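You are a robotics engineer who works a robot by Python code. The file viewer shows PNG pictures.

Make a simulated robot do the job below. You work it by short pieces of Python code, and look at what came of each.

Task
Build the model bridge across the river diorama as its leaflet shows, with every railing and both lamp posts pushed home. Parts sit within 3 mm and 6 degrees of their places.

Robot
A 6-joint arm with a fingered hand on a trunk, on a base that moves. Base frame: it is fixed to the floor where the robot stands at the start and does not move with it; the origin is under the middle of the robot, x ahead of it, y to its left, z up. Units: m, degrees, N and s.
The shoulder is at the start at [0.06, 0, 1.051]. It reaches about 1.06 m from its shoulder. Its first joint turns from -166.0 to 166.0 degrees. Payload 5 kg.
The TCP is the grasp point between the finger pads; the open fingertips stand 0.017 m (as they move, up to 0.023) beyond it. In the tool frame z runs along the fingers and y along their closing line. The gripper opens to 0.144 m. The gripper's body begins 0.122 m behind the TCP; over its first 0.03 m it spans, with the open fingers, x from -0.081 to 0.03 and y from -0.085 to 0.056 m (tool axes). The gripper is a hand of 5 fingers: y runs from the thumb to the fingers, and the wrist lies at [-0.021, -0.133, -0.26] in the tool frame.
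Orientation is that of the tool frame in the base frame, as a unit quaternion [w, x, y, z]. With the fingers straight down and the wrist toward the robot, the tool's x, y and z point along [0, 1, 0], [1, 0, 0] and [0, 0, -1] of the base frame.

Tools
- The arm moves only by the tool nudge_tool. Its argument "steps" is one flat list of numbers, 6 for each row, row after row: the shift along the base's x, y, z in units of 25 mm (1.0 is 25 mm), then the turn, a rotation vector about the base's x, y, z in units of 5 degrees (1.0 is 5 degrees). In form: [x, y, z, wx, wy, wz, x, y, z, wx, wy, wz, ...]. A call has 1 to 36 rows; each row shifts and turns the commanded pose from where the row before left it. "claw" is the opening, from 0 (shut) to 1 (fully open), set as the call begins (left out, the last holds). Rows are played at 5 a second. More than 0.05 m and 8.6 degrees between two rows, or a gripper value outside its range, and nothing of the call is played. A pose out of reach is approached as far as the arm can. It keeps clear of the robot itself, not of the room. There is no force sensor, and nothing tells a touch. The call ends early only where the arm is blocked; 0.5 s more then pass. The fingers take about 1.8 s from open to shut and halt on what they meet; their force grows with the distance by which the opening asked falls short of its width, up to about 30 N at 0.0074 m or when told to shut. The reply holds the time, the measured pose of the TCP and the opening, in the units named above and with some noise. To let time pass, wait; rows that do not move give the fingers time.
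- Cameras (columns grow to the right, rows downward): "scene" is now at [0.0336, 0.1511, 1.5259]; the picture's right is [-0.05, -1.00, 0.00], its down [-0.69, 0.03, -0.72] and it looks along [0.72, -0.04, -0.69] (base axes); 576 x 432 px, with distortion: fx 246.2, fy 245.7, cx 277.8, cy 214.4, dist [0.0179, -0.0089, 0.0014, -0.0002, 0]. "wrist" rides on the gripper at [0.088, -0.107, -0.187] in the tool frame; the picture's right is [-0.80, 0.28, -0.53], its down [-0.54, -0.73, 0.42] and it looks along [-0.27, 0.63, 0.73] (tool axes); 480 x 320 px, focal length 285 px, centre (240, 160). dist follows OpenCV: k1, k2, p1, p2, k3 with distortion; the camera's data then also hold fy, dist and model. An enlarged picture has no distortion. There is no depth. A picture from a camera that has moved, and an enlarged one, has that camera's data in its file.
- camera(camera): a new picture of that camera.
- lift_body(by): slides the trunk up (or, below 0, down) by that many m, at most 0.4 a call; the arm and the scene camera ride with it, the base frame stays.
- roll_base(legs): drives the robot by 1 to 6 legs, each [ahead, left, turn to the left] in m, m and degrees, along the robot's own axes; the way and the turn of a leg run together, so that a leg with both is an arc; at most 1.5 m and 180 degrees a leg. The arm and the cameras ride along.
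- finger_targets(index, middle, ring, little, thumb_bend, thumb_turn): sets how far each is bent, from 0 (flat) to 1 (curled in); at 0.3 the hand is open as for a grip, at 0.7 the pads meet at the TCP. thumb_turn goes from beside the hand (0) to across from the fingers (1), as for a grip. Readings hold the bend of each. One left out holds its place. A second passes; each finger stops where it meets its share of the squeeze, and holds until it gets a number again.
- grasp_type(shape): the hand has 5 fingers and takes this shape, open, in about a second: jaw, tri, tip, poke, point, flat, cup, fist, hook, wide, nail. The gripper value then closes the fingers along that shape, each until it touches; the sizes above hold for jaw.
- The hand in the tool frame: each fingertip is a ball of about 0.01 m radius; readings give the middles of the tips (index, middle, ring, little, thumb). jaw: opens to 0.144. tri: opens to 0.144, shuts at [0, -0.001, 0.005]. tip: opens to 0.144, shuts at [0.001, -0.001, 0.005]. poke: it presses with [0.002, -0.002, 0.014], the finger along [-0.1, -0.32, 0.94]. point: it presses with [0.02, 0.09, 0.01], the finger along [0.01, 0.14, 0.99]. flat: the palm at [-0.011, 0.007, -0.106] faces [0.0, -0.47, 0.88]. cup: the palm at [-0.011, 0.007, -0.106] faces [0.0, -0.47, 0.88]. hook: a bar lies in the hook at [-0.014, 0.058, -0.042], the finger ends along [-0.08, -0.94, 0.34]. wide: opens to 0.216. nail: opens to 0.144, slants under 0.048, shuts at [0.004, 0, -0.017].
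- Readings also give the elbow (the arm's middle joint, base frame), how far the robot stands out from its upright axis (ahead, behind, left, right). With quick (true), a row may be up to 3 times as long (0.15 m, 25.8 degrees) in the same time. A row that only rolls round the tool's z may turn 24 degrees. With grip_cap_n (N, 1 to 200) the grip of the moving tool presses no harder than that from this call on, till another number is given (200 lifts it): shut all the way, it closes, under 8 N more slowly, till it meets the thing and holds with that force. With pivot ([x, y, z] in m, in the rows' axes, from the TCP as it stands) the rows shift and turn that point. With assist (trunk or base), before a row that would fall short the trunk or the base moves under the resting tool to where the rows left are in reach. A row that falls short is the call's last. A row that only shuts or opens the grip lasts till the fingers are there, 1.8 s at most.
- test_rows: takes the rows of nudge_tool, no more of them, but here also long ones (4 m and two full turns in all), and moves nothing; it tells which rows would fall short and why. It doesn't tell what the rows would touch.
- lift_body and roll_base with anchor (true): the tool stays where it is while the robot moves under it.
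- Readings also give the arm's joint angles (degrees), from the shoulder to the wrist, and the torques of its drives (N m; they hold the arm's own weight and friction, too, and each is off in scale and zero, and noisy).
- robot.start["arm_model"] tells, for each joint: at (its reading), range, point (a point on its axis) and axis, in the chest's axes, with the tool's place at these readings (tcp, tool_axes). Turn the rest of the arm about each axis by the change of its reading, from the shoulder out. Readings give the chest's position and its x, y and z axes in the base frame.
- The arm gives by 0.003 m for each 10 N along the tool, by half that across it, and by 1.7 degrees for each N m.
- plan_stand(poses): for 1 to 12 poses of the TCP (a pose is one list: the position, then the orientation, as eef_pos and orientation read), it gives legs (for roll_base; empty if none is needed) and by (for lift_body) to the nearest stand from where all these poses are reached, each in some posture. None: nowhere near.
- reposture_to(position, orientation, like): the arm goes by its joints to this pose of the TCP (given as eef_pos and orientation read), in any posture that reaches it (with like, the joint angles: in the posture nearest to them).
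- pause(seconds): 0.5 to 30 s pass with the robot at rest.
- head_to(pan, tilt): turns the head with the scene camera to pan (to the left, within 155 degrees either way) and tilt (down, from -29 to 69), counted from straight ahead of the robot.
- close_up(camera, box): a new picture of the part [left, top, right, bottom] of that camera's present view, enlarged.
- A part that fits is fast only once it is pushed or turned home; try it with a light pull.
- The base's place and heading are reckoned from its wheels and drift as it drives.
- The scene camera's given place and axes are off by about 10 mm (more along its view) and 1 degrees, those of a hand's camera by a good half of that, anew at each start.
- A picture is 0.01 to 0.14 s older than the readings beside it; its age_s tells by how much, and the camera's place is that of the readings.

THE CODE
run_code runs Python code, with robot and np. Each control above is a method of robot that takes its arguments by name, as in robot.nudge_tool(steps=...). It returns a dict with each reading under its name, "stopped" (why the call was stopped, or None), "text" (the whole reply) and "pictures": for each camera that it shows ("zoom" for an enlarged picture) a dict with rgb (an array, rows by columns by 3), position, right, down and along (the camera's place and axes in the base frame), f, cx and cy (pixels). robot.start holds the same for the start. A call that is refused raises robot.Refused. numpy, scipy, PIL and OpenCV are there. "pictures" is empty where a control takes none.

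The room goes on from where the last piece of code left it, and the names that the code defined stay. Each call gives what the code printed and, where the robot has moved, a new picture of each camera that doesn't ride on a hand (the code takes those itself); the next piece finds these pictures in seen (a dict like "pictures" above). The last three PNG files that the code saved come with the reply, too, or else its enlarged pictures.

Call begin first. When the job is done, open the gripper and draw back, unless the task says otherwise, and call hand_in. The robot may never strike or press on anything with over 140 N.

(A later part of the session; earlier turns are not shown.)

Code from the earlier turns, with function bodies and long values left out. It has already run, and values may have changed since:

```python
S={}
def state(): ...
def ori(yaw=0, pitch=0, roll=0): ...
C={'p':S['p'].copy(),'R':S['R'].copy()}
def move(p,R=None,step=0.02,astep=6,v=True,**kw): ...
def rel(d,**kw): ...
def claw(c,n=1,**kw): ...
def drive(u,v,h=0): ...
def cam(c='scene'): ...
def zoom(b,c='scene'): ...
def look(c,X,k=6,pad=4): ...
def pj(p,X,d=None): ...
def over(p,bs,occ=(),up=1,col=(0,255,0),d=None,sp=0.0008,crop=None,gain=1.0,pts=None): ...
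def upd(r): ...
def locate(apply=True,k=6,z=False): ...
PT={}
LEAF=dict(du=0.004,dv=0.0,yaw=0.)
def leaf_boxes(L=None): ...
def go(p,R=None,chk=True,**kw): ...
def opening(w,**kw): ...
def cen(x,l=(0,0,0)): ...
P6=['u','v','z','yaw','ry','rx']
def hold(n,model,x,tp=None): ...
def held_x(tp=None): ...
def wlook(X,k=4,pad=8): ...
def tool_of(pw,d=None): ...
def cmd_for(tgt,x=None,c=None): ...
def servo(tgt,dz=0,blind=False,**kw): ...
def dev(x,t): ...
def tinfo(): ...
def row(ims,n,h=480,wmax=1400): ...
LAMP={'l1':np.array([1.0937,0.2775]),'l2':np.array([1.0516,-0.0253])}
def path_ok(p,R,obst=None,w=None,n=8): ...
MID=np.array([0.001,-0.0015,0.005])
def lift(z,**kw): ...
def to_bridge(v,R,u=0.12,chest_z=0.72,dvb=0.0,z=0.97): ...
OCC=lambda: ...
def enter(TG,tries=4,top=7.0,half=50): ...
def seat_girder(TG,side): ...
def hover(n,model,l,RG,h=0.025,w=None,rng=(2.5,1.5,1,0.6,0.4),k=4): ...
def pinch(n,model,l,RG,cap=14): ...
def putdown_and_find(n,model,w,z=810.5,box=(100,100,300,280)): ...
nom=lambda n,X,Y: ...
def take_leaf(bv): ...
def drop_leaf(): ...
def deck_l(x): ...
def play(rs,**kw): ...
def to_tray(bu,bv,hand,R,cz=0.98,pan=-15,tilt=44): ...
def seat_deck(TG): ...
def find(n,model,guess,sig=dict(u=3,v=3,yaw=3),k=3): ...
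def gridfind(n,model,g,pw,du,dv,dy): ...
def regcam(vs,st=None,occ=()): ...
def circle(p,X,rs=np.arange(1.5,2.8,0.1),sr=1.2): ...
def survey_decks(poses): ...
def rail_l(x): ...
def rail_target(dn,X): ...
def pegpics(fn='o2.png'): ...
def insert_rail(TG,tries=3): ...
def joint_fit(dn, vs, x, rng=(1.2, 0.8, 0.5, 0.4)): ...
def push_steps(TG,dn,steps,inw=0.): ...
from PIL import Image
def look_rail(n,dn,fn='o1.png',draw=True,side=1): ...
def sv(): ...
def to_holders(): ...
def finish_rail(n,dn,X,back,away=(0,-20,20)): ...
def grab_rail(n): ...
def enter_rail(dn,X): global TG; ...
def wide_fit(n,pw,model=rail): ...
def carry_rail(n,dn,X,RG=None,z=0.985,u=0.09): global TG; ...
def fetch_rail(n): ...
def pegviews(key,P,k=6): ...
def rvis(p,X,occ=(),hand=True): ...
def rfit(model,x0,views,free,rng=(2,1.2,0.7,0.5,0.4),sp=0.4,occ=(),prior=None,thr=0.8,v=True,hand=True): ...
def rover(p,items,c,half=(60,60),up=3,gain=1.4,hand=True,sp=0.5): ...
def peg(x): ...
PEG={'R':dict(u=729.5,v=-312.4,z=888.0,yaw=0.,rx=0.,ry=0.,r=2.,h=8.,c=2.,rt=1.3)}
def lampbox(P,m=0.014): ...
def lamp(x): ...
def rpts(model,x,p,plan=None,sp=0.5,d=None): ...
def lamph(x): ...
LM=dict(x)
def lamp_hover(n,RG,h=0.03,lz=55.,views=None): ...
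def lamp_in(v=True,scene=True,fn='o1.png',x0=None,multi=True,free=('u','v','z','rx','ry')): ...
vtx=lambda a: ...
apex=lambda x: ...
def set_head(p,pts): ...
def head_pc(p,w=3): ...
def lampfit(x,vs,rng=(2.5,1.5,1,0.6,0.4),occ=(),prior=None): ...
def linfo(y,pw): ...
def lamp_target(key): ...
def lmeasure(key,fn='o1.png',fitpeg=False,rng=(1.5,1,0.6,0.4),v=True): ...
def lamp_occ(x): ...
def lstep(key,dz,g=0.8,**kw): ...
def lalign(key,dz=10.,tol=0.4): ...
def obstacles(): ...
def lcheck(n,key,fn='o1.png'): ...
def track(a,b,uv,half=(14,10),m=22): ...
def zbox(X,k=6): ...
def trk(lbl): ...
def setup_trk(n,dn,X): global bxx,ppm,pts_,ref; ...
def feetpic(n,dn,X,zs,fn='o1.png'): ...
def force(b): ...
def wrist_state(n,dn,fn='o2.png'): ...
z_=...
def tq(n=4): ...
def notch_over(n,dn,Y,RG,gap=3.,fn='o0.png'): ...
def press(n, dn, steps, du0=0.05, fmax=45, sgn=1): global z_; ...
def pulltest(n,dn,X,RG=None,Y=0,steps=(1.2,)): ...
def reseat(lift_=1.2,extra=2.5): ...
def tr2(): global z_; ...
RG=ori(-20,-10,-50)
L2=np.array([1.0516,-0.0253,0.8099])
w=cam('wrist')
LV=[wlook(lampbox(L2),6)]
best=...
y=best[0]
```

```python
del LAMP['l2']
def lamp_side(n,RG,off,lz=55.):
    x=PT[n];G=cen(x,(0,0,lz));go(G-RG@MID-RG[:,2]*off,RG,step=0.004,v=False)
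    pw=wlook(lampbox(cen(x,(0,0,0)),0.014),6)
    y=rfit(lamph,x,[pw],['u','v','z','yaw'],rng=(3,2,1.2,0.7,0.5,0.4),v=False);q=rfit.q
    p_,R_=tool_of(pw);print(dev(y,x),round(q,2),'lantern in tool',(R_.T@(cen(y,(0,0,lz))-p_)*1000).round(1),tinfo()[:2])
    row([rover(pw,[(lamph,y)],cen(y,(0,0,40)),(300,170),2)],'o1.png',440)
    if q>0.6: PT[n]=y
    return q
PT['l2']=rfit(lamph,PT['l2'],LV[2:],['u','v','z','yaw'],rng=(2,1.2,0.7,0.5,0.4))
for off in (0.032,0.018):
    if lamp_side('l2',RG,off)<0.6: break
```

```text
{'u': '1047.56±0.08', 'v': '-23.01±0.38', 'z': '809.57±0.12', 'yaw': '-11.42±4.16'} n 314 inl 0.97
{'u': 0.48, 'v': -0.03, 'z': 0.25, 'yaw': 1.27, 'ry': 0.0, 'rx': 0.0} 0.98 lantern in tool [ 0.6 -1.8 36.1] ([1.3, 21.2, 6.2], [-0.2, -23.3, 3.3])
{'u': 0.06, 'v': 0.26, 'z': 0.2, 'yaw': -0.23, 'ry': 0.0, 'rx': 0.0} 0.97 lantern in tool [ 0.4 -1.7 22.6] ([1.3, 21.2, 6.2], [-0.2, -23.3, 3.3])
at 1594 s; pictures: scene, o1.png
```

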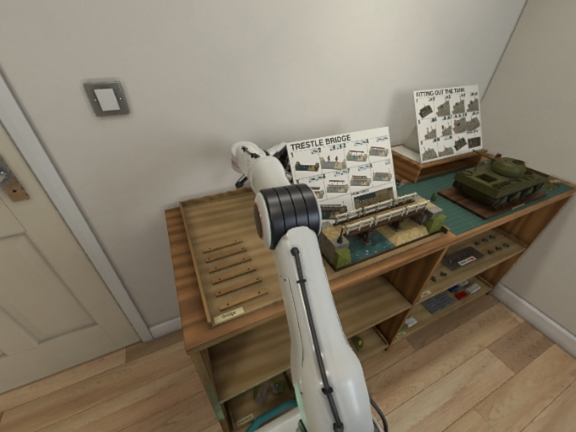

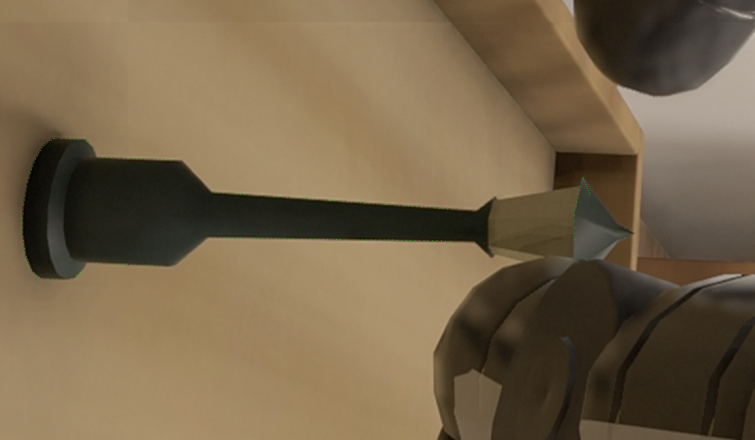

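```python
q=lamp_side('l2',RG,0.007);q=lamp_side('l2',RG,0.0)
r=claw(0,grip_cap_n=8);hold('l2',lamph,PT['l2']);print(r['grip_width'],tinfo()[:2])
y=lamp_in(scene=False,fn='o0.png')
rel([0,0,4],step=0.002,v=False)
y=lamp_in(scene=False)
```

```text
{'u': -0.25, 'v': -0.33, 'z': -0.75, 'yaw': -0.09, 'ry': 0.0, 'rx': 0.0} 0.97 lantern in tool [ 0.6 -1.8 13.2] ([1.3, 21.2, 6.2], [-0.2, -23.3, 3.3])
{'u': 0.16, 'v': -0.05, 'z': 0.74, 'yaw': -0.38, 'ry': 0.0, 'rx': 0.0} 0.96 lantern in tool [ 0.1 -0.8  4.6] ([1.3, 21.2, 6.2], [-0.2, -23.3, 3.3])
0.0033 ([1.4, 10.8, 6.8], [0.4, -13.0, 3.3])
foot [1049.3, -22.9, 810.5] lean u,v [-2.9  4.8] yaw -10.8 q 0.89 lantern in tool [ 2.2 -3.8  1. ] ([1.4, 10.8, 6.8], [0.4, -13.0, 3.3])
foot [1050.1, -24.0, 814.5] lean u,v [-2.8  0.6] yaw -10.8 q 0.98 lantern in tool [-0.7 -1.6  4.8] ([1.5, 10.4, 5.6], [-0.1, -13.3, 5.1])
at 1598 s; pictures: scene, o0.png, o1.png
```

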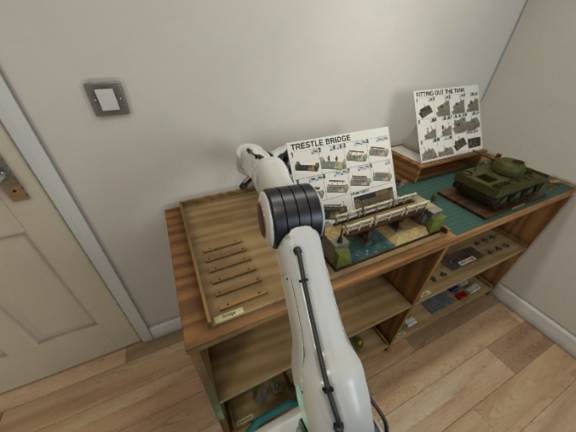

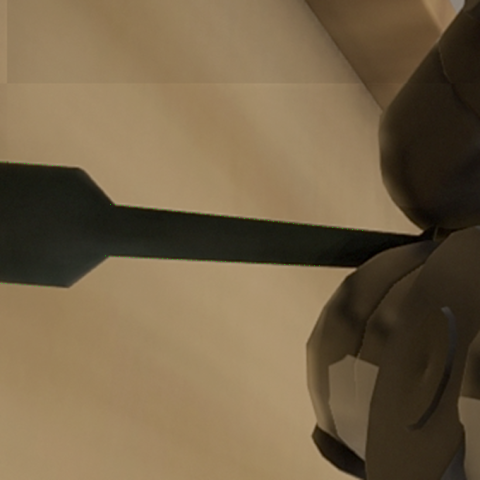

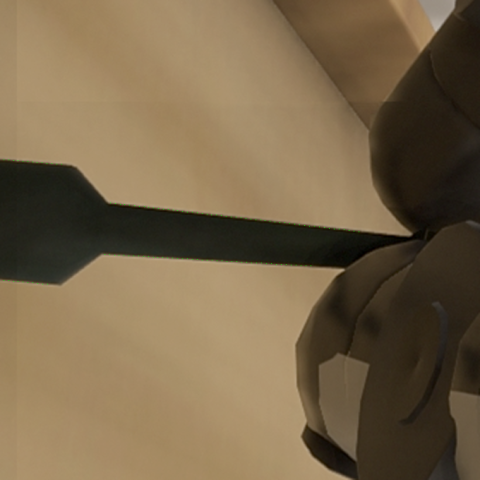

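```python
rel([0,0,14],step=0.004,v=False)
for p in ([1.04,0.04,0.895],[1.03,0.14,0.90],[0.98,0.24,0.895]):
    go(p,RG,step=0.01,v=False)
y=lamp_in(scene=False,multi=False)
Image.fromarray(over(cam('wrist'),[],up=2,gain=1.4)).save('o0.png')
```

```text
foot [979.2, 237.1, 837.1] lean u,v [-2.  -0.7] yaw -10.9 q 0.98 lantern in tool [-0.5 -1.4  4.9] ([1.5, 10.4, 5.6], [0.8, -12.5, 3.5])
at 1607 s; pictures: scene, o1.png, o0.png
```

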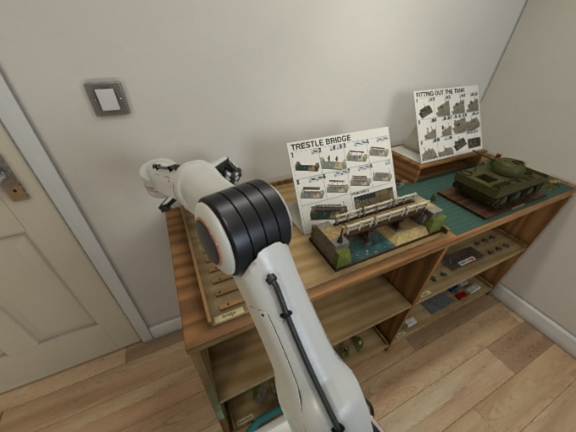

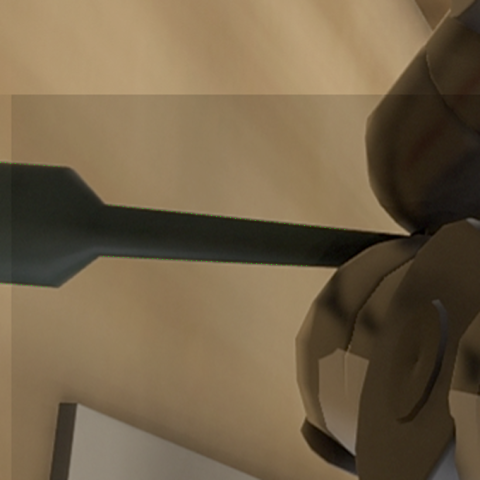

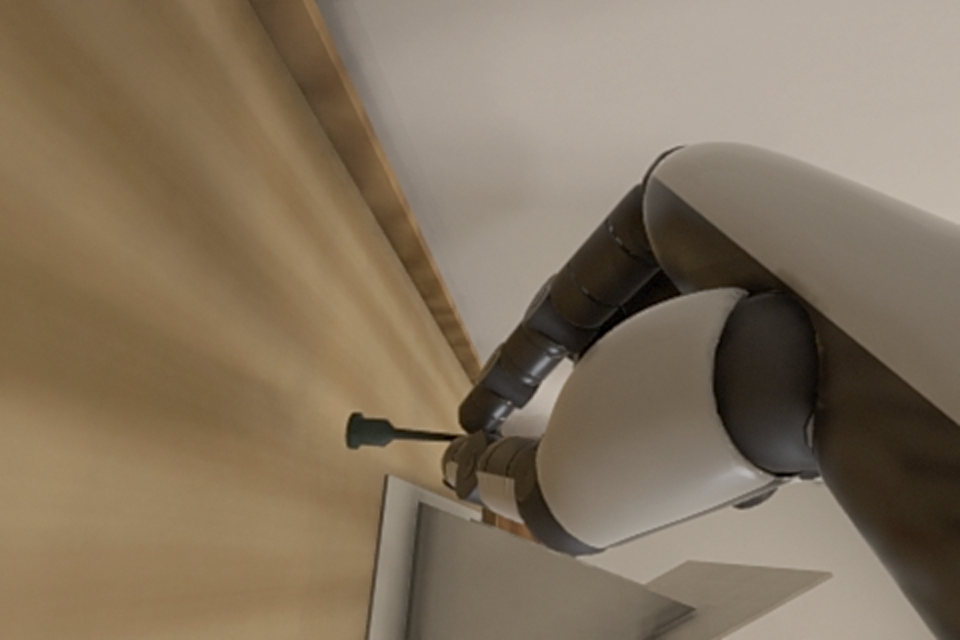

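```python
T0=tq(2)[0]
tg=dict(y,rx=0.,ry=0.,z=809.8)
servo(tg,6,blind=True,step=0.004,astep=1,v=False);y=lamp_in(scene=False,multi=False)
for dz in (2,0.5,-0.4):
    c_=(C['p'].copy(),C['R'].copy());p,R=cmd_for(dict(tg,u=y['u'],v=y['v'],z=tg['z']+dz),y,c_);move(p,R,step=0.001,v=False);y=lamp_in(scene=False,multi=False);print(force(T0))
r=opening(0.024,grip_cap_n=5);print(tinfo()[:2])
pw=wlook(lampbox(cen(y,(0,0,0)),0.014),6)
y=rfit(lamph,dict(y,rx=0.,ry=0.),[pw],['u','v','z','yaw'],rng=(3,2,1.2,0.7,0.5,0.4));PT['l2']=y
row([rover(pw,[(lamph,y)],cen(y,(0,0,35)),(300,170),2)],'o1.png',440)
```

```text
foot [982.1, 236.0, 816.2] lean u,v [-3.2  1.2] yaw -10.9 q 0.98 lantern in tool [-0.3 -1.7  4.7] ([2.3, 9.2, 6.0], [1.1, -13.6, 4.1])
foot [982.2, 235.7, 812.6] lean u,v [-0.6  0.7] yaw -10.9 q 0.98 lantern in tool [-0.4 -2.   4.3] ([1.8, 8.7, 4.8], [0.8, -13.8, 3.9])
(np.float64(-2.8), np.float64(-0.7), np.float64(0.8))
foot [982.2, 237.2, 810.0] lean u,v [-0.7  4.1] yaw -10.9 q 0.88 lantern in tool [ 2.3 -4.6  0.6] ([1.8, 8.7, 4.8], [0.8, -13.8, 3.9])
(np.float64(-2.7), np.float64(0.3), np.float64(-1.0))
foot [982.4, 236.7, 809.7] lean u,v [-0.   1.4] yaw -10.9 q 0.86 lantern in tool [ 2.9 -5.1 -0.1] ([1.8, 8.7, 4.8], [0.8, -13.8, 3.9])
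(np.float64(-2.9), np.float64(0.4), np.float64(-2.0))
([-0.1, 22.0, 5.5], [0.5, -22.7, 4.1])
{'u': '982.03±0.04', 'v': '236.13±0.24', 'z': '809.18±0.11', 'yaw': '-10.90±3.17'} n 308 inl 0.99
at 1615 s; pictures: scene, o1.png
```

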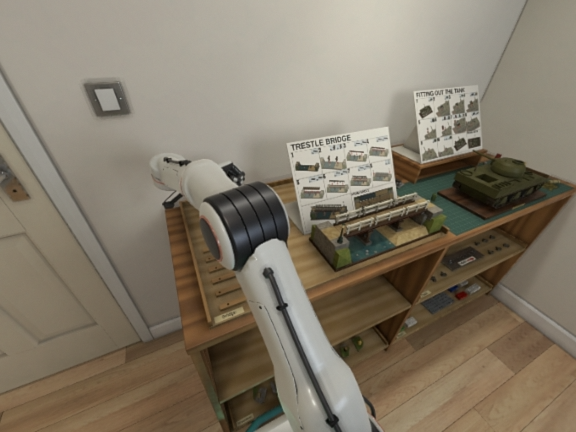

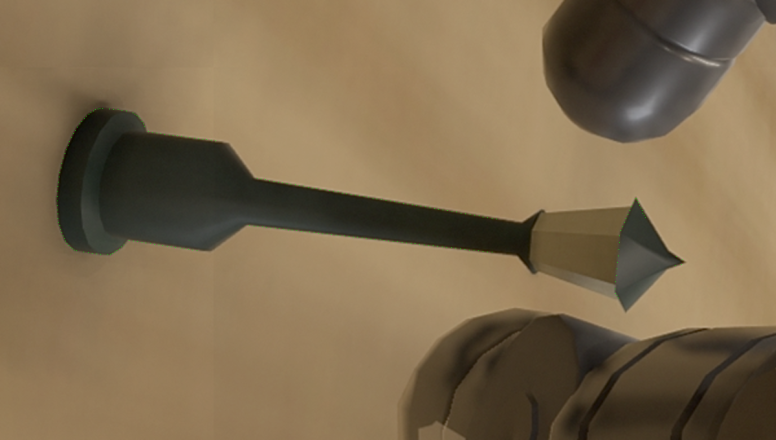

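```python
move(C['p']-C['R'][:,2]*0.03,step=0.005,v=False);rel([0,10,50],step=0.01,v=False)
RG=ori(-11,-4,5)
go([0.96,0.245,0.96],RG,astep=2.5,step=0.01,v=False)
upd(robot.head_to(pan=-15,tilt=36))
q=lamp_hover('l2',RG,h=0.045)
q=lamp_hover('l2',RG,h=0.018)
```

```text
hover {'u': 0.42, 'v': -1.36, 'z': 0.0, 'yaw': -0.34, 'ry': 0.0, 'rx': 0.0} 0.96 ([-0.1, 22.0, 5.5], [0.5, -22.7, 4.1])
hover {'u': -0.39, 'v': 0.18, 'z': 0.0, 'yaw': -0.19, 'ry': 0.0, 'rx': 0.0} 0.93 ([-0.1, 22.0, 5.5], [0.5, -22.7, 4.1])
at 1629 s; pictures: scene, o0.png
```

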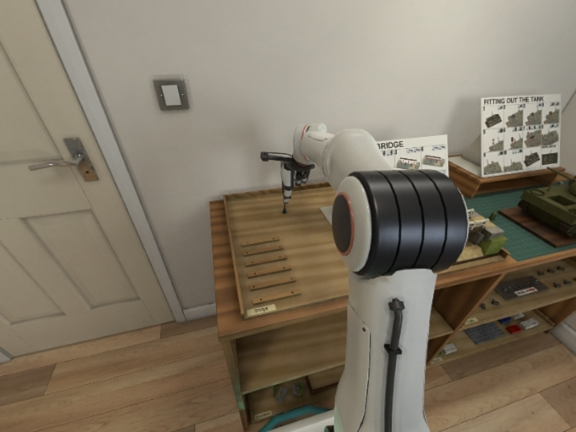

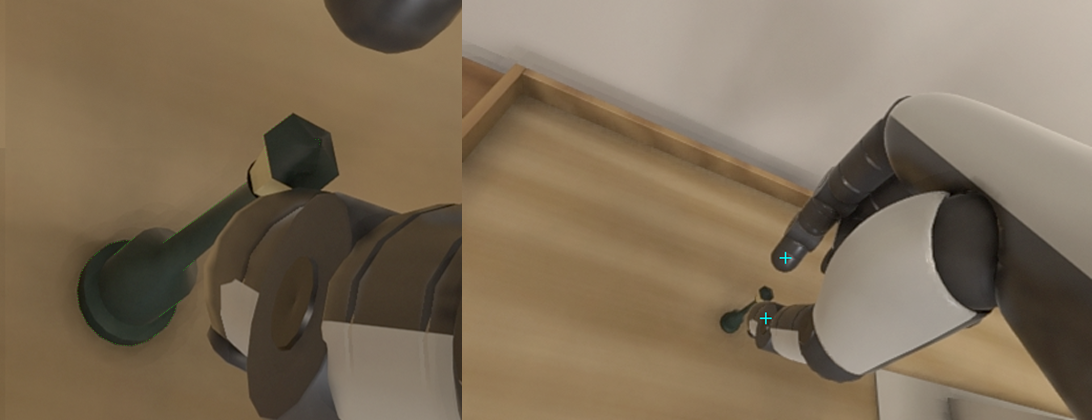

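```python
q=lamp_hover('l2',RG,h=0.0)
x=PT['l2'];p_,R_=tool_of(lamp_hover.pw);print('lantern in tool',(R_.T@(cen(x,(0,0,55))-p_)*1000).round(1))
r=claw(0,grip_cap_n=8);hold('l2',lamph,PT['l2']);print(r['grip_width'],tinfo()[:2])
rel([0,0,4],step=0.002,v=False);rel([0,0,25],step=0.005,v=False);rel([-40,20,60],step=0.01,v=False)
y=lamp_in(scene=False,multi=False,fn='o0.png');pw=lamp_in.vs[0]
y=held_x(tool_of(pw));c=pj(pw,np.array([cen(y,(0,0,62))]))[0].round().astype(int);print(c)
row([rover(pw,[],cen(y,(0,0,62)),(60,60),5,gain=2.0),rover(pw,[(lamph,y)],cen(y,(0,0,62)),(60,60),5,gain=2.0,hand=False,sp=0.3)],'o1.png',600)
for a in range(30,390,60): print(a,(pj(pw,np.array([cen(y,vtx(a)(y))]))[0]-c).round(1)*5+300)
```

```text
hover {'u': 0.46, 'v': -0.25, 'z': 0.0, 'yaw': 0.3, 'ry': 0.0, 'rx': 0.0} 0.85 ([-0.1, 22.0, 5.5], [0.5, -22.7, 4.1])
lantern in tool [ 0.8 -1.   3.9]
0.0035 ([2.8, 9.9, 6.6], [0.8, -11.9, 4.0])
foot [943.0, 255.5, 899.2] lean u,v [-0.7  0.6] yaw -11.1 q 0.95 lantern in tool [ 2.2 -1.   3.1] ([2.8, 9.9, 6.6], [0.8, -11.8, 3.6])
[366 212]
30 [243.  101.5]
90 [ 99.5 207.5]
150 [145.  420.5]
210 [336.5 521.5]
270 [477. 409.]
330 [428.5 201.5]
at 1636 s; pictures: scene, o0.png, o1.png
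```

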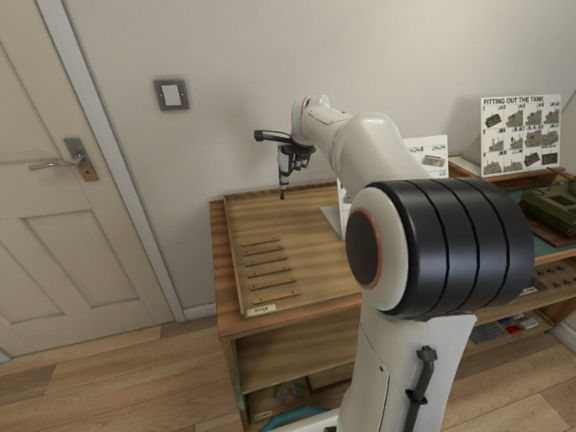

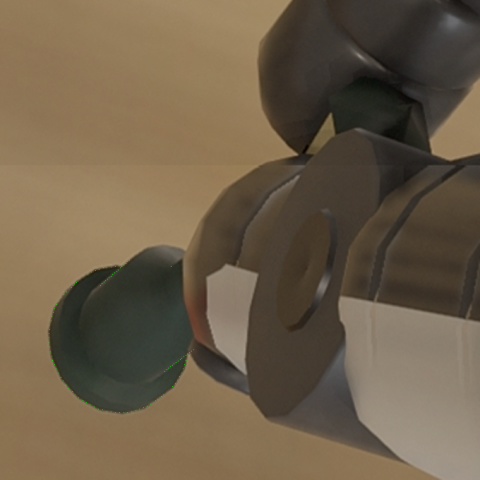

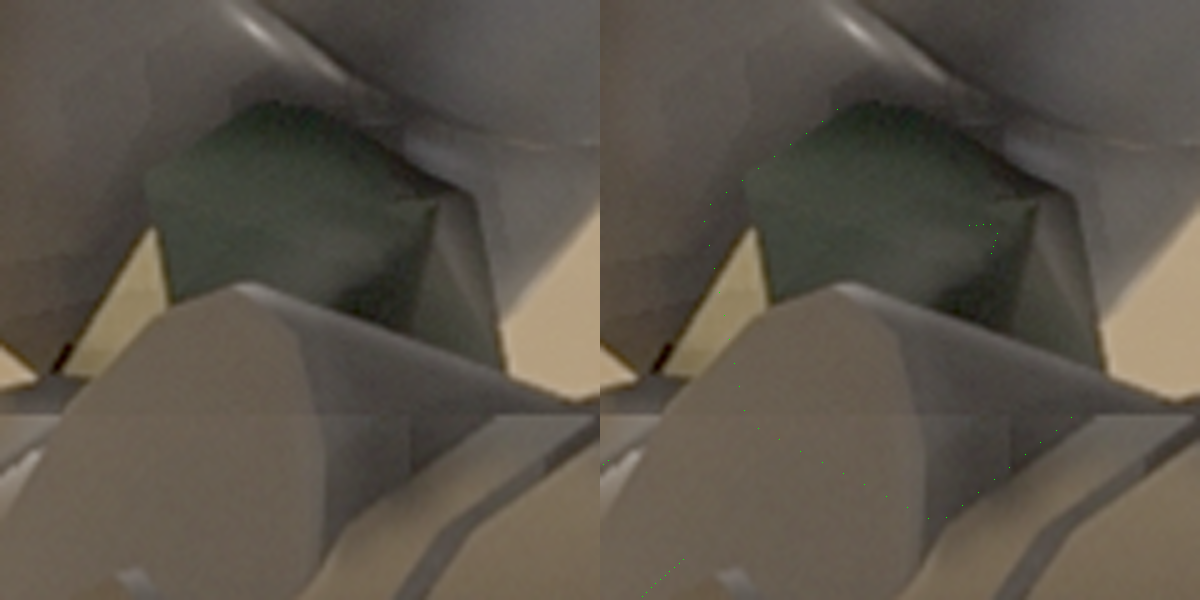

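```python
cv=lambda a,b:(c[0]+(a-302)/5,c[1]+(b-302)/5)
set_head(pw,[(apex,cv(438,201)),(vtx(90),cv(143,180)),(vtx(330),cv(472,196))])
y=lampfit(y,[pw]);linfo(y,pw);hold('l2',lamph,y,tool_of(pw))
RG=ori(-5,-5,5)
go([0.82,0.32,1.06],RG,v=False,astep=2.5);drive(0.09,0.30)
to_bridge(-0.29,RG,u=0.12,z=1.05)
y=held_x();pw=wlook(lampbox(cen(y,(0,0,0)),0.016),6);y=lampfit(held_x(tool_of(pw)),[pw]);linfo(y,pw);hold('l2',lamph,y,tool_of(pw))
TG=lamp_target('R')
servo(TG,70,blind=True,step=0.008,astep=2.5,v=False);servo(TG,42,blind=True,step=0.005)
y=lmeasure('R',fitpeg=True)
```

```text
foot [942.6, 255.9, 900.1] lean u,v [ 0.1 -0.3] yaw -14.0 q 0.95 lantern in tool [ 1.8 -0.5  2.3] (0, 0, 1.0)
base [ 0.0866  0.3001 -0.1705] None tcp [0.6795 0.3005 1.0611]
base [ 0.1173 -0.2982 -0.4598] None tcp [ 0.6871 -0.3026  1.0503]
chest z 0.722 tcp [ 0.687  -0.3026  1.0505]
{'u': '683.33±0.14', 'v': '-131.27±0.06', 'yaw': '-0.34±0.05'} n 563 inl 0.79
foot [701.1, -279.0, 994.1] lean u,v [-0.  0.] yaw -7.4 q 0.95 lantern in tool [ 1.9 -0.8  1.5] (2, -1, 0.74)
at [ 0.7276 -0.3147  0.9873] err [-0.   0.5  1. ] [-0.2 -0.  -0. ] w 0.0028 q [-2.0, -5.3, 0.0, 78.6, -39.7, 80.4, 8.2]
  peg here {'u': 0.02, 'v': -0.07, 'z': 0.0, 'yaw': 0.0, 'ry': 0.0, 'rx': 0.0} 0.83
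{'u': -0.23, 'v': -0.69, 'z': 41.45, 'yaw': -0.1} lean [ 0.7 -0.2] q 0.73 cam q 0.8 (3, 2, 0.88) give [ 0.7 -0.3 -1. ] [-24.39, -15.5, -2.9]
at 1654 s; pictures: scene, o1.png
```

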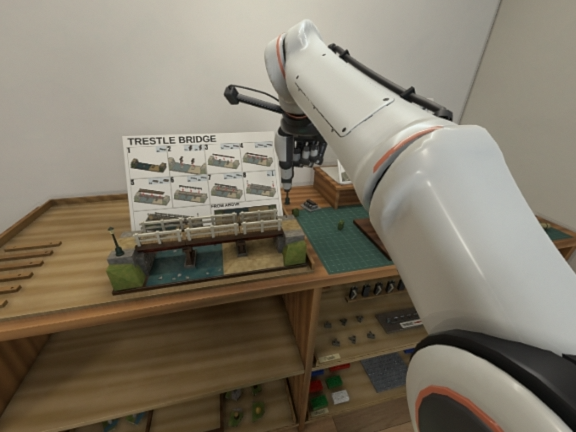

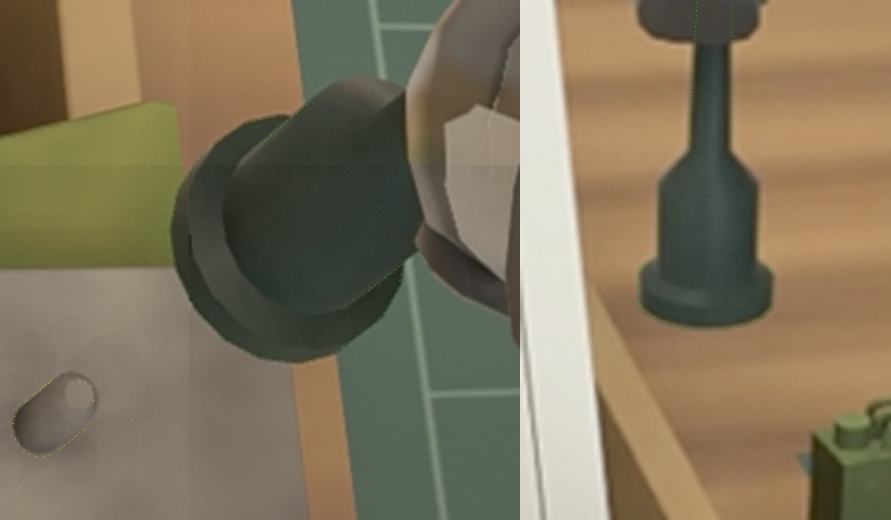

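```python
lstep('R',25,g=1.0,fitpeg=True);g1=lmeasure.peg;lstep('R',18,fitpeg=True);g2=lmeasure.peg
PEG['R'].update(u=(g1['u']+g2['u']+PEG['R']['u'])/3,v=(g1['v']+g2['v']+PEG['R']['v'])/3);TG=lamp_target('R')
lstep('R',11.5)
if lalign('R'):
    for dz in (2.3,2,1.5):
        rel([0,0,-dz],v=False,step=0.0015);y=lmeasure('R')
```

```text
peg here {'u': 0.16, 'v': -0.08, 'z': 0.0, 'yaw': 0.0, 'ry': 0.0, 'rx': 0.0} 0.9
{'u': 1.01, 'v': -0.22, 'z': 24.6, 'yaw': -0.03} lean [-0.9  0.3] q 0.72 cam q 0.8 (1, 2, 0.87) give [ 0.9 -0.6 -1.6] [-23.73, -15.99, -2.68]
  peg here {'u': 0.22, 'v': -0.09, 'z': 0.0, 'yaw': 0.0, 'ry': 0.0, 'rx': 0.0} 0.83
{'u': 0.25, 'v': 0.26, 'z': 18.41, 'yaw': -0.06} lean [-0.2  0.1] q 0.7 cam q 0.82 (0, 2, 0.89) give [ 0.5  0.2 -0.4] [-23.19, -15.36, -2.91]
{'u': 0.42, 'v': -0.6, 'z': 11.29, 'yaw': -0.08} lean [-0.1 -0. ] q 0.71 cam q 0.8 (1, 2, 0.88) give [ 0.7 -0.2 -0.2] [-23.68, -15.98, -2.79]
{'u': -0.01, 'v': -0.01, 'z': 9.72, 'yaw': -0.04} lean [-0.1  0.1] q 0.71 cam q 0.8 (0, 2, 0.88) give [ 0.7 -0.2 -1. ] [-23.85, -15.45, -2.83]
{'u': 0.4, 'v': -0.93, 'z': 8.15, 'yaw': -0.18} lean [-0.9  0.6] q 0.73 cam q 0.79 (3, 4, 0.83) give [ 0.7 -0.5 -0.7] [-23.18, -16.09, -2.64]
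{'u': 0.09, 'v': -0.13, 'z': 5.89, 'yaw': -0.1} lean [-0.6 -0.6] q 0.72 cam q 0.79 (5, 4, 0.86) give [ 0.6 -0.6 -0.8] [-22.91, -16.34, -2.92]
{'u': 0.09, 'v': -0.17, 'z': 4.17, 'yaw': -0.14} lean [-0.8  0.1] q 0.73 cam q 0.8 (4, 3, 0.85) give [ 0.3 -0.1 -1. ] [-23.39, -15.89, -2.83]
at 1660 s; pictures: scene, o1.png
```

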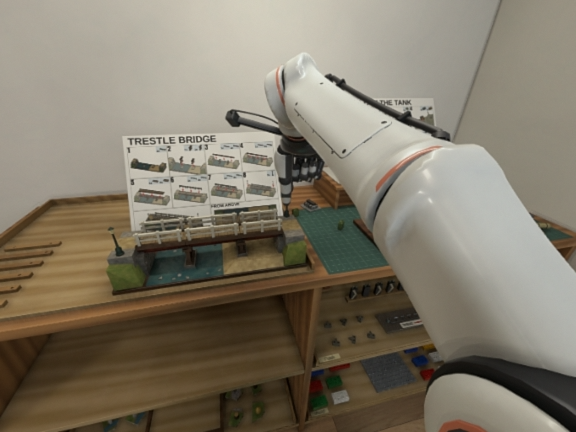

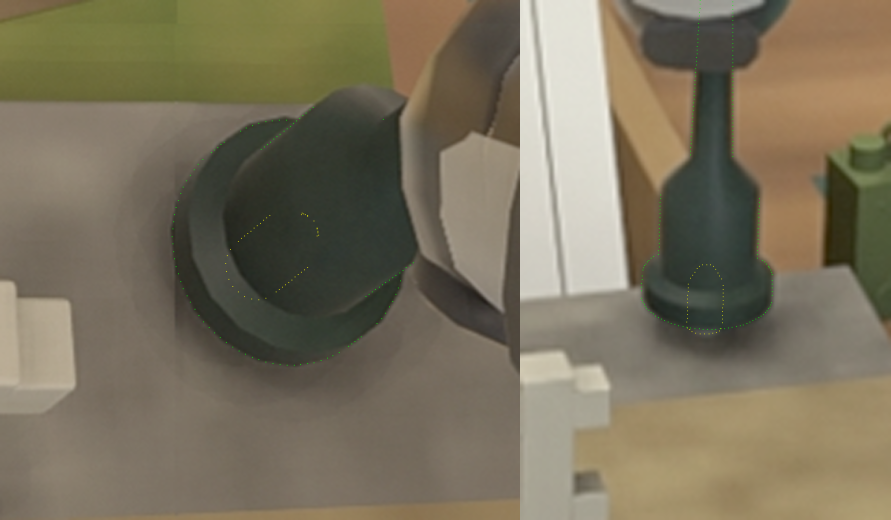

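```python
PT['l2']=dict(y)
opening(0.02);state();print(tinfo()[:2])
def lfree(n,key,fn='o1.png'):
    x=PT[n];P=cen(PEG[key],(0,0,0));s=np.sign(-0.123-P[1]);X=np.r_[lampbox(cen(x,(0,0,0)),0.016),[P+[a,b,0] for a in(-0.02,0.02) for b in(-0.025,0.025)]]
    pw=wlook(X,6,pad=14);ps=look('scene',np.r_[X,X+[0,0.05*s,0]]);regcam([pw,ps],occ=lamp_occ(x));best=None
    for z0 in (0.4,2,3.5):
        y=rfit(lamph,dict(x,z=888.6+z0),[pw,ps],['u','v','z','rx','ry','yaw'],rng=(2,1.5,1,0.6,0.4),v=False)
        if best is None or rfit.q>best[0]: best=(rfit.q,y)
    y=best[1];print(dev(y,lamp_target(key)),round(best[0],2));lfree.vs=(pw,ps)
    row([rover(pw,[(lamph,y)],cen(y,(0,0,25)),(190,170),2),rover(ps,[(lamph,y)],cen(y,(0,0,10)),(50,70),5)],fn,520);return y
PT['l2']=lfree('l2','R')
```

```text
([0.9, 19.5, 5.6], [0.4, -21.3, 4.5])
{'u': 0.11, 'v': 0.28, 'z': 0.01, 'yaw': -1.57, 'ry': 0.24, 'rx': 0.27} 0.76
at 1662 s; pictures: scene, o1.png
```

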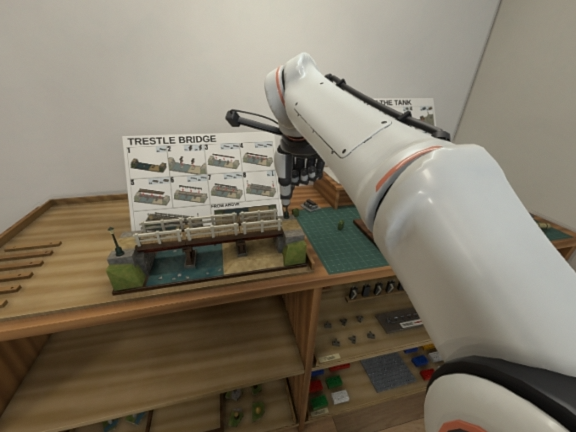

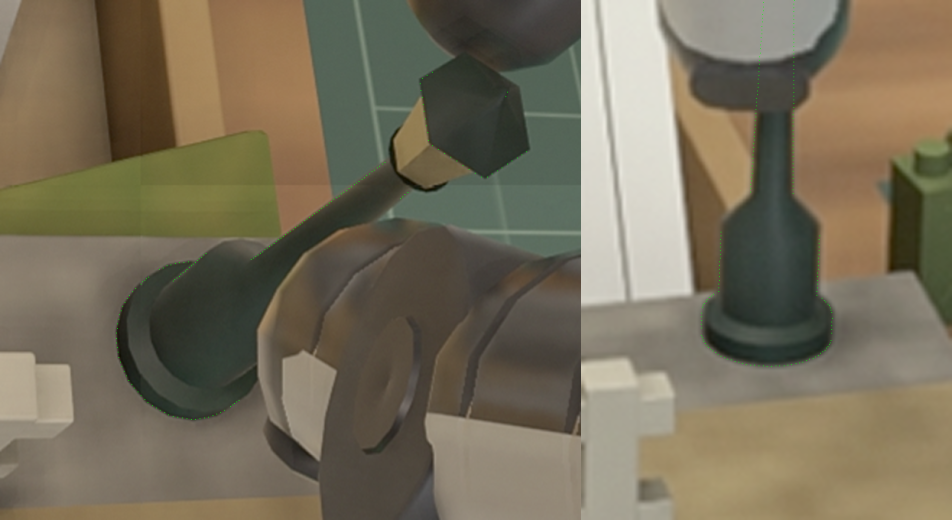

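```python
x=PT['l2'];p_,R_=tool_of(lfree.vs[0]);e=(cen(x,(0,0,55))-p_-R_@np.array([0.001,-0.0008,0.005]))*1000;print(e.round(1));rel(e,v=False,step=0.002)
bxx=zbox(cen(x,(0,8,10)));ref=zoom(bxx);regcam([ref])
pts_={'foot':(cen(x,(0,0,5)),(19,14)),'rail':(cen(PT['r5'],(0,-41,12)),(14,20))}
ppm=ref['f']/np.linalg.norm(cen(x,(0,0,0))-ref['position'])/1000
def tr3(lbl,n=3):
    global z_
    t_=tq(n)[0];z_=zoom(bxx);t={k:np.round(track(ref,z_,pj(ref,np.array([P]))[0],h)[0]/ppm*[1,-1/0.87],2) for k,(P,h) in pts_.items()}
    d=t_-T0;F=(d[1]/0.55,d[3]/0.46,d[5]/0.155);print(lbl,np.round(F,1),{k:v.tolist() for k,v in t.items()});return F,t
T0=tq(4)[0]
r=claw(0,grip_cap_n=8);tr3('shut')
for i in range(2):
    rel([0,0,1],v=False);tr3('+1')
row([ref['rgb'],z_['rgb']],'o1.png',432)
```

```text
[ 0.9 -0.1 -1.7]
shut [ 0.4 -0.1  0.3] {'foot': [-0.05, 2.35], 'rail': [-0.0, -0.01]}
+1 [-0.2  0.4  0.7] {'foot': [-0.06, 2.33], 'rail': [-0.0, -0.01]}
+1 [0.7 0.2 0.3] {'foot': [0.17, 4.58], 'rail': [-0.01, 0.17]}
at 1672 s; pictures: scene, o1.png
```

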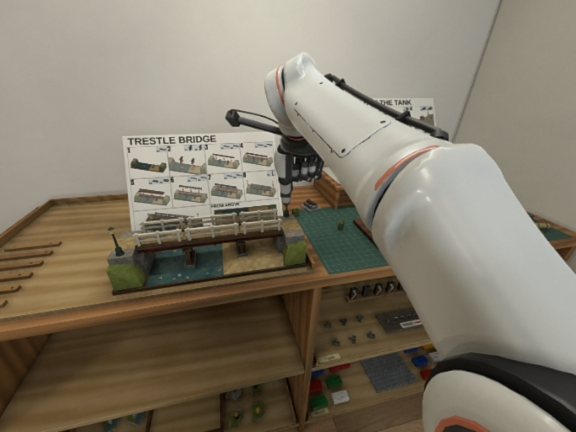

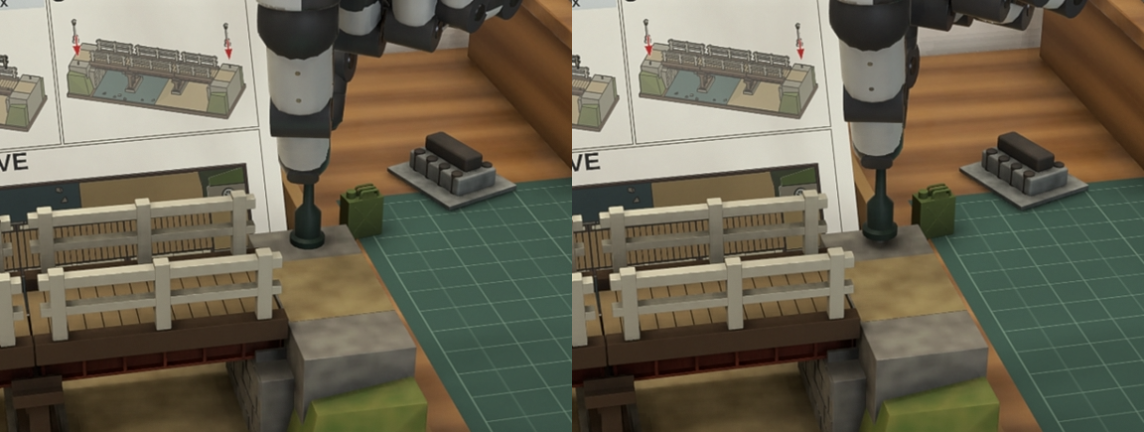

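```python
r=claw(0,grip_cap_n=14);F,t=tr3('cap')
def try_push(over):
    global t
    h=t['foot'][1]
    rel([0,0,-(h+over)],v=False,step=0.001);F,t=tr3(f'push {over}')
    rel([0,0,over+1.8],v=False,step=0.001);F2,t=tr3('   pull')
    return t['foot'][1]<0.5 and np.mean(F2)<-1.5
for ov in (1.0,2.0,3.0,4.0):
    if try_push(ov): print('fast');break
```

```text
cap [0.1 0.4 0.8] {'foot': [-0.04, 4.81], 'rail': [-0.02, 0.18]}
push 1.0 [2.6 1.1 2.3] {'foot': [0.05, 0.04], 'rail': [-0.11, -0.03]}
   pull [-3.6 -2.5 -3.4] {'foot': [0.04, 0.09], 'rail': [-0.12, -0.02]}
fast
at 1680 s; pictures: scene, 5103_zoom.png, 5108_zoom.png, 5113_zoom.png
```

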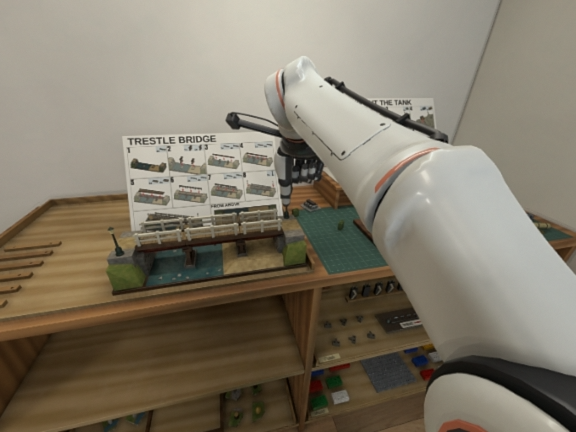

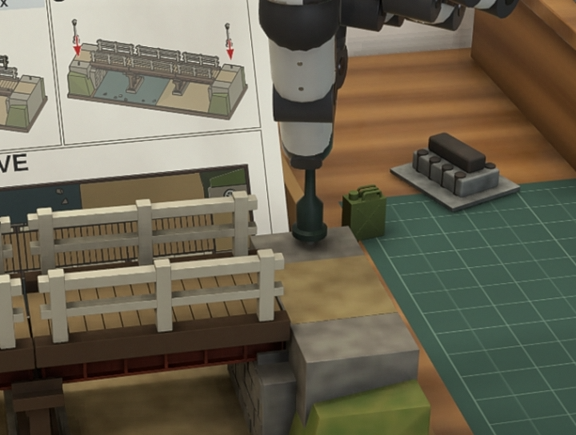

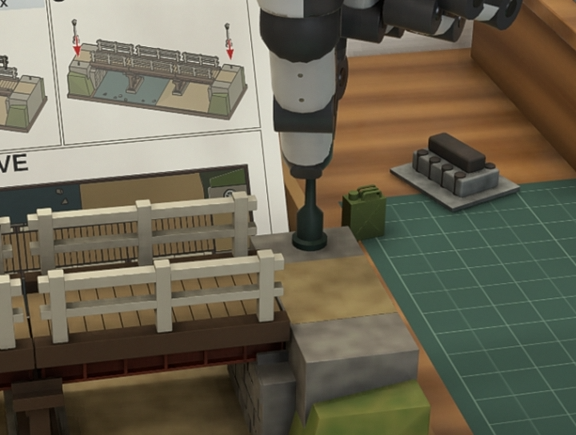

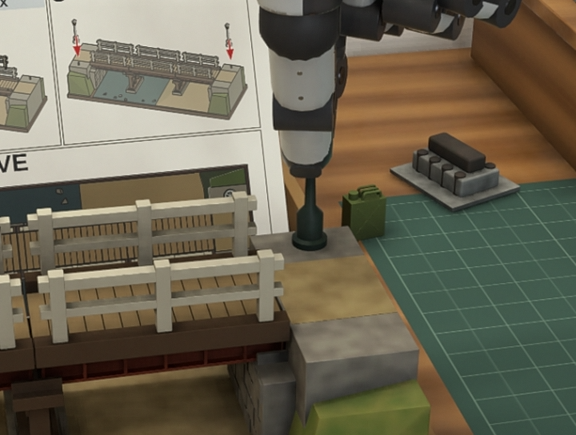

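```python
rel([0,0,-3.8],v=False,step=0.001);tr3('press');rel([0,0,2.0],v=False,step=0.001);tr3('neutral')
opening(0.022);rel([0,0,12],step=0.003,v=False);rel([0,0,22],step=0.006,v=False)
rel([15,-10,0],step=0.006,v=False)
PT['l2']=lcheck('l2','R',fn='o2.png');LAMP['l2']=np.array([PT['l2']['u'],PT['l2']['v']])/1000
go([0.665,-0.236,0.99],ori(-2,-5,0),step=0.01,astep=3,v=False)
pulltest('r5','dA',-25.35)
```

```text
press [6.8 3.9 3.8] {'foot': [-0.09, -0.03], 'rail': [-0.22, 0.14]}
neutral [3.9 1.4 1. ] {'foot': [-0.08, 0.04], 'rail': [-0.22, 0.16]}
{'u': -0.01, 'v': 0.04, 'z': 0.43, 'yaw': 0.25, 'ry': 0.12, 'rx': 0.14} 0.97
hover r5 {'u': 0.08, 'v': -0.82, 'z': 0.0, 'yaw': -0.51, 'ry': 0.0, 'rx': 0.0} 0.88
open {'postL': [0.02, -0.03], 'postR': [-0.01, 0.01], 'kerbL': [0.01, -0.01], 'kerbR': [-0.01, -0.05]} [-17.86, -15.92, -2.8] ([0.6, 16.4, 5.1], [-0.1, -18.3, 4.3])
shut {'postL': [-0.1, 0.97], 'postR': [-0.47, 1.95], 'kerbL': [0.22, -0.14], 'kerbR': [-1.56, 0.43]} [-17.28, -16.72, -2.74] ([1.0, 11.6, 6.2], [-0.5, -11.3, 4.6])
+1.2 {'postL': [-0.58, 2.16], 'postR': [-0.89, 3.61], 'kerbL': [0.21, -0.14], 'kerbR': [-1.58, 0.42]} [-16.33, -16.68, -2.69] ([1.0, 11.6, 6.2], [-0.5, -11.3, 4.6])
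at 1700 s; pictures: scene, o2.png, o0.png, o1.png
```

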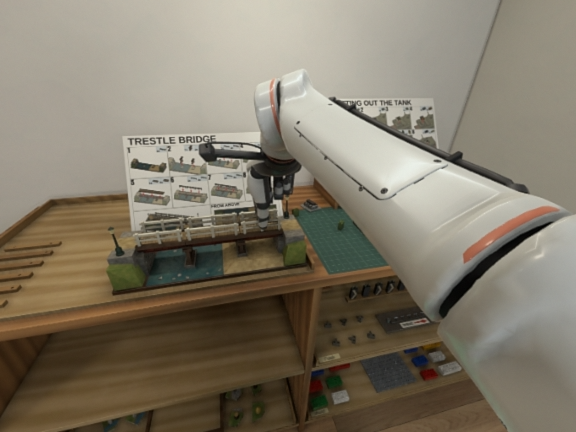

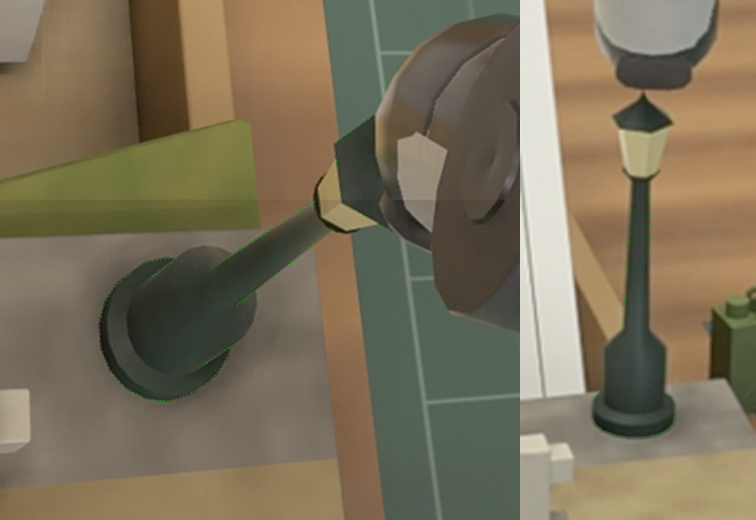

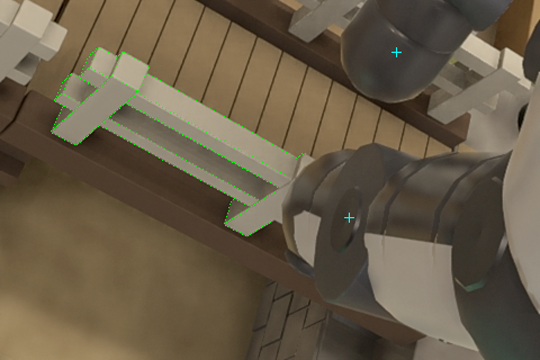

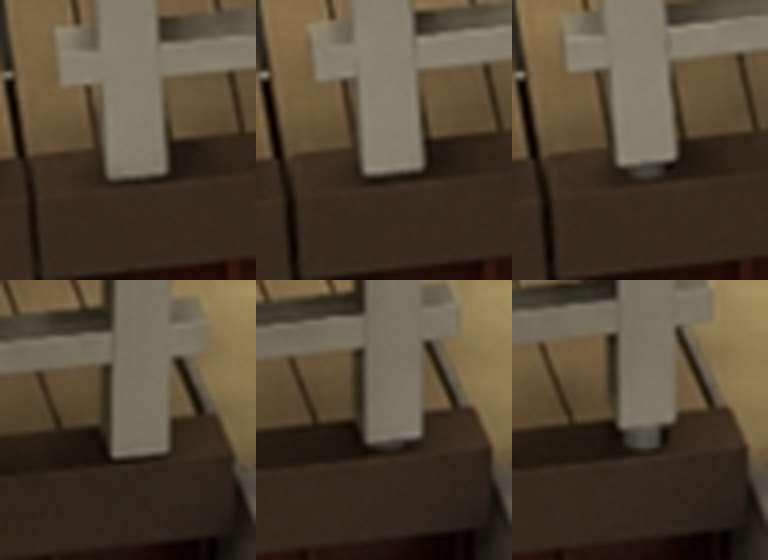

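```python
T0=tq(3)[0]
def tr4(lbl,n=2):
    global z_
    t_=tq(n)[0];z_=zoom(bxx);t={k:np.round(track(ref,z_,pj(ref,np.array([P]))[0],h)[0]/ppm*[1,-1/0.87],2) for k,(P,h) in pts_.items()}
    d=t_-T0;F=(d[1]/0.5,d[3]/0.46,d[5]/0.155);print(lbl,np.round(F,1),{k:v.tolist() for k,v in t.items()});return F,t
zs=[]
rel([-0.4,0,-2.6],v=False,step=0.001);tr4('down');zs.append(z_)
rel([0,0,-1.3],v=False,step=0.001);tr4('down');zs.append(z_)
rel([0,0,2.0],v=False,step=0.001);tr4('up');zs.append(z_)
rel([0,0,1.5],v=False,step=0.001);tr4('up');zs.append(z_)
feetpic('r5','dA',-25.35,zs)
```

```text
down [ 0.6  0.1 -0. ] {'postL': [-0.03, 0.99], 'postR': [-0.41, 1.65], 'kerbL': [0.25, -0.12], 'kerbR': [-1.52, 0.4]}
down [3.5 3.2 2.5] {'postL': [-0.02, 0.48], 'postR': [-0.29, 1.18], 'kerbL': [0.27, -0.17], 'kerbR': [-1.44, 0.36]}
up [-0.  -0.1 -0.1] {'postL': [0.37, 1.08], 'postR': [0.04, 1.43], 'kerbL': [0.21, -0.15], 'kerbR': [-1.65, 0.44]}
up [-0.6 -0.4 -0.4] {'postL': [-0.41, 2.13], 'postR': [-0.74, 2.57], 'kerbL': [0.19, -0.07], 'kerbR': [-1.68, 0.44]}
at 1708 s; pictures: scene, o1.png
```

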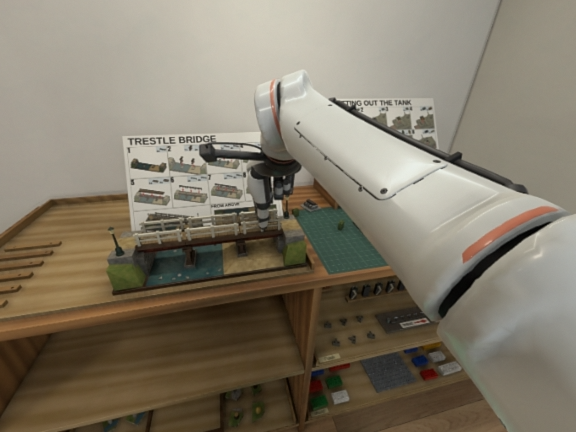

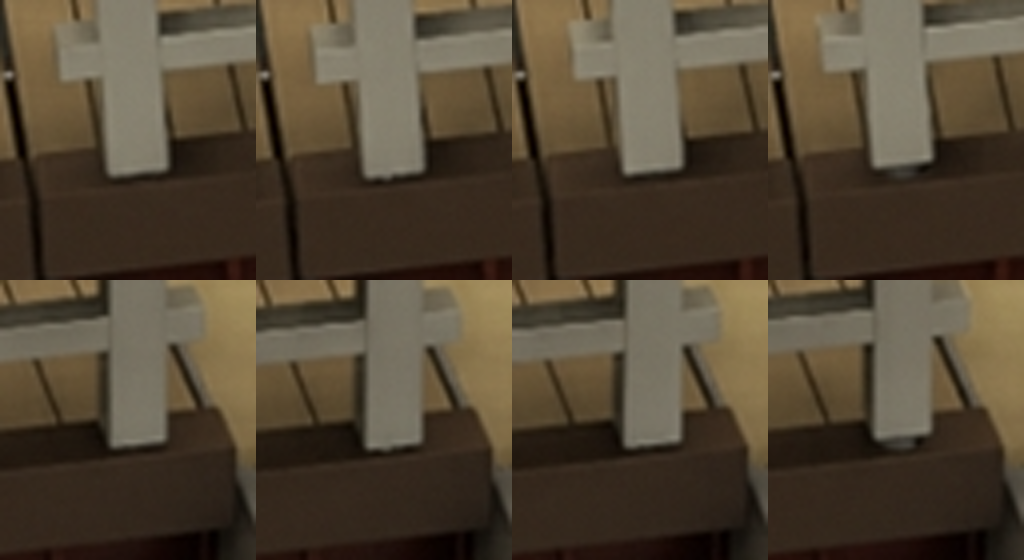

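```python
rel([0,0,-4.0],v=False,step=0.001);tr4('down');opening(0.013);tr4('open',1)
rel([0,0,10],step=0.003,v=False);rel([0,0,30],step=0.008,v=False)
go([0.66,-0.24,1.0],ori(0,-6,0),v=False)
drive(0.04,-0.22)
Rv=ori(0,-22,0);print(path_ok([0.70,-0.27,1.0],Rv));go([0.70,-0.27,1.0],Rv,astep=2,step=0.01)
w=cam('wrist');Image.fromarray(over(w,[],up=2,gain=1.2)).save('o1.png')
```

```text
down [4.8 3.  3.3] {'postL': [-0.12, 0.13], 'postR': [-0.49, 1.16], 'kerbL': [0.11, -0.11], 'kerbR': [-1.42, 0.37]}
open [-0.8  0.9  0. ] {'postL': [0.07, -0.24], 'postR': [-0.3, 0.68], 'kerbL': [0.17, -0.12], 'kerbR': [-0.13, 0.45]}
base [ 0.0393 -0.2219 -0.1243] None tcp [ 0.5753 -0.1667  0.9991]
(np.True_, 'clear 46 mm, min|J6| 50, q=[ 10.  -8.   0.  87.   0.  50. -28.]')
at [ 0.7019 -0.2709  1.0012] err [-1.9  0.9 -1.2] [-0.1 -0.3 -0.1] w 0.0105 q [10.3, -7.4, 0.0, 86.4, -0.2, 50.6, -28.4]
at 1721 s; pictures: scene, o1.png
```

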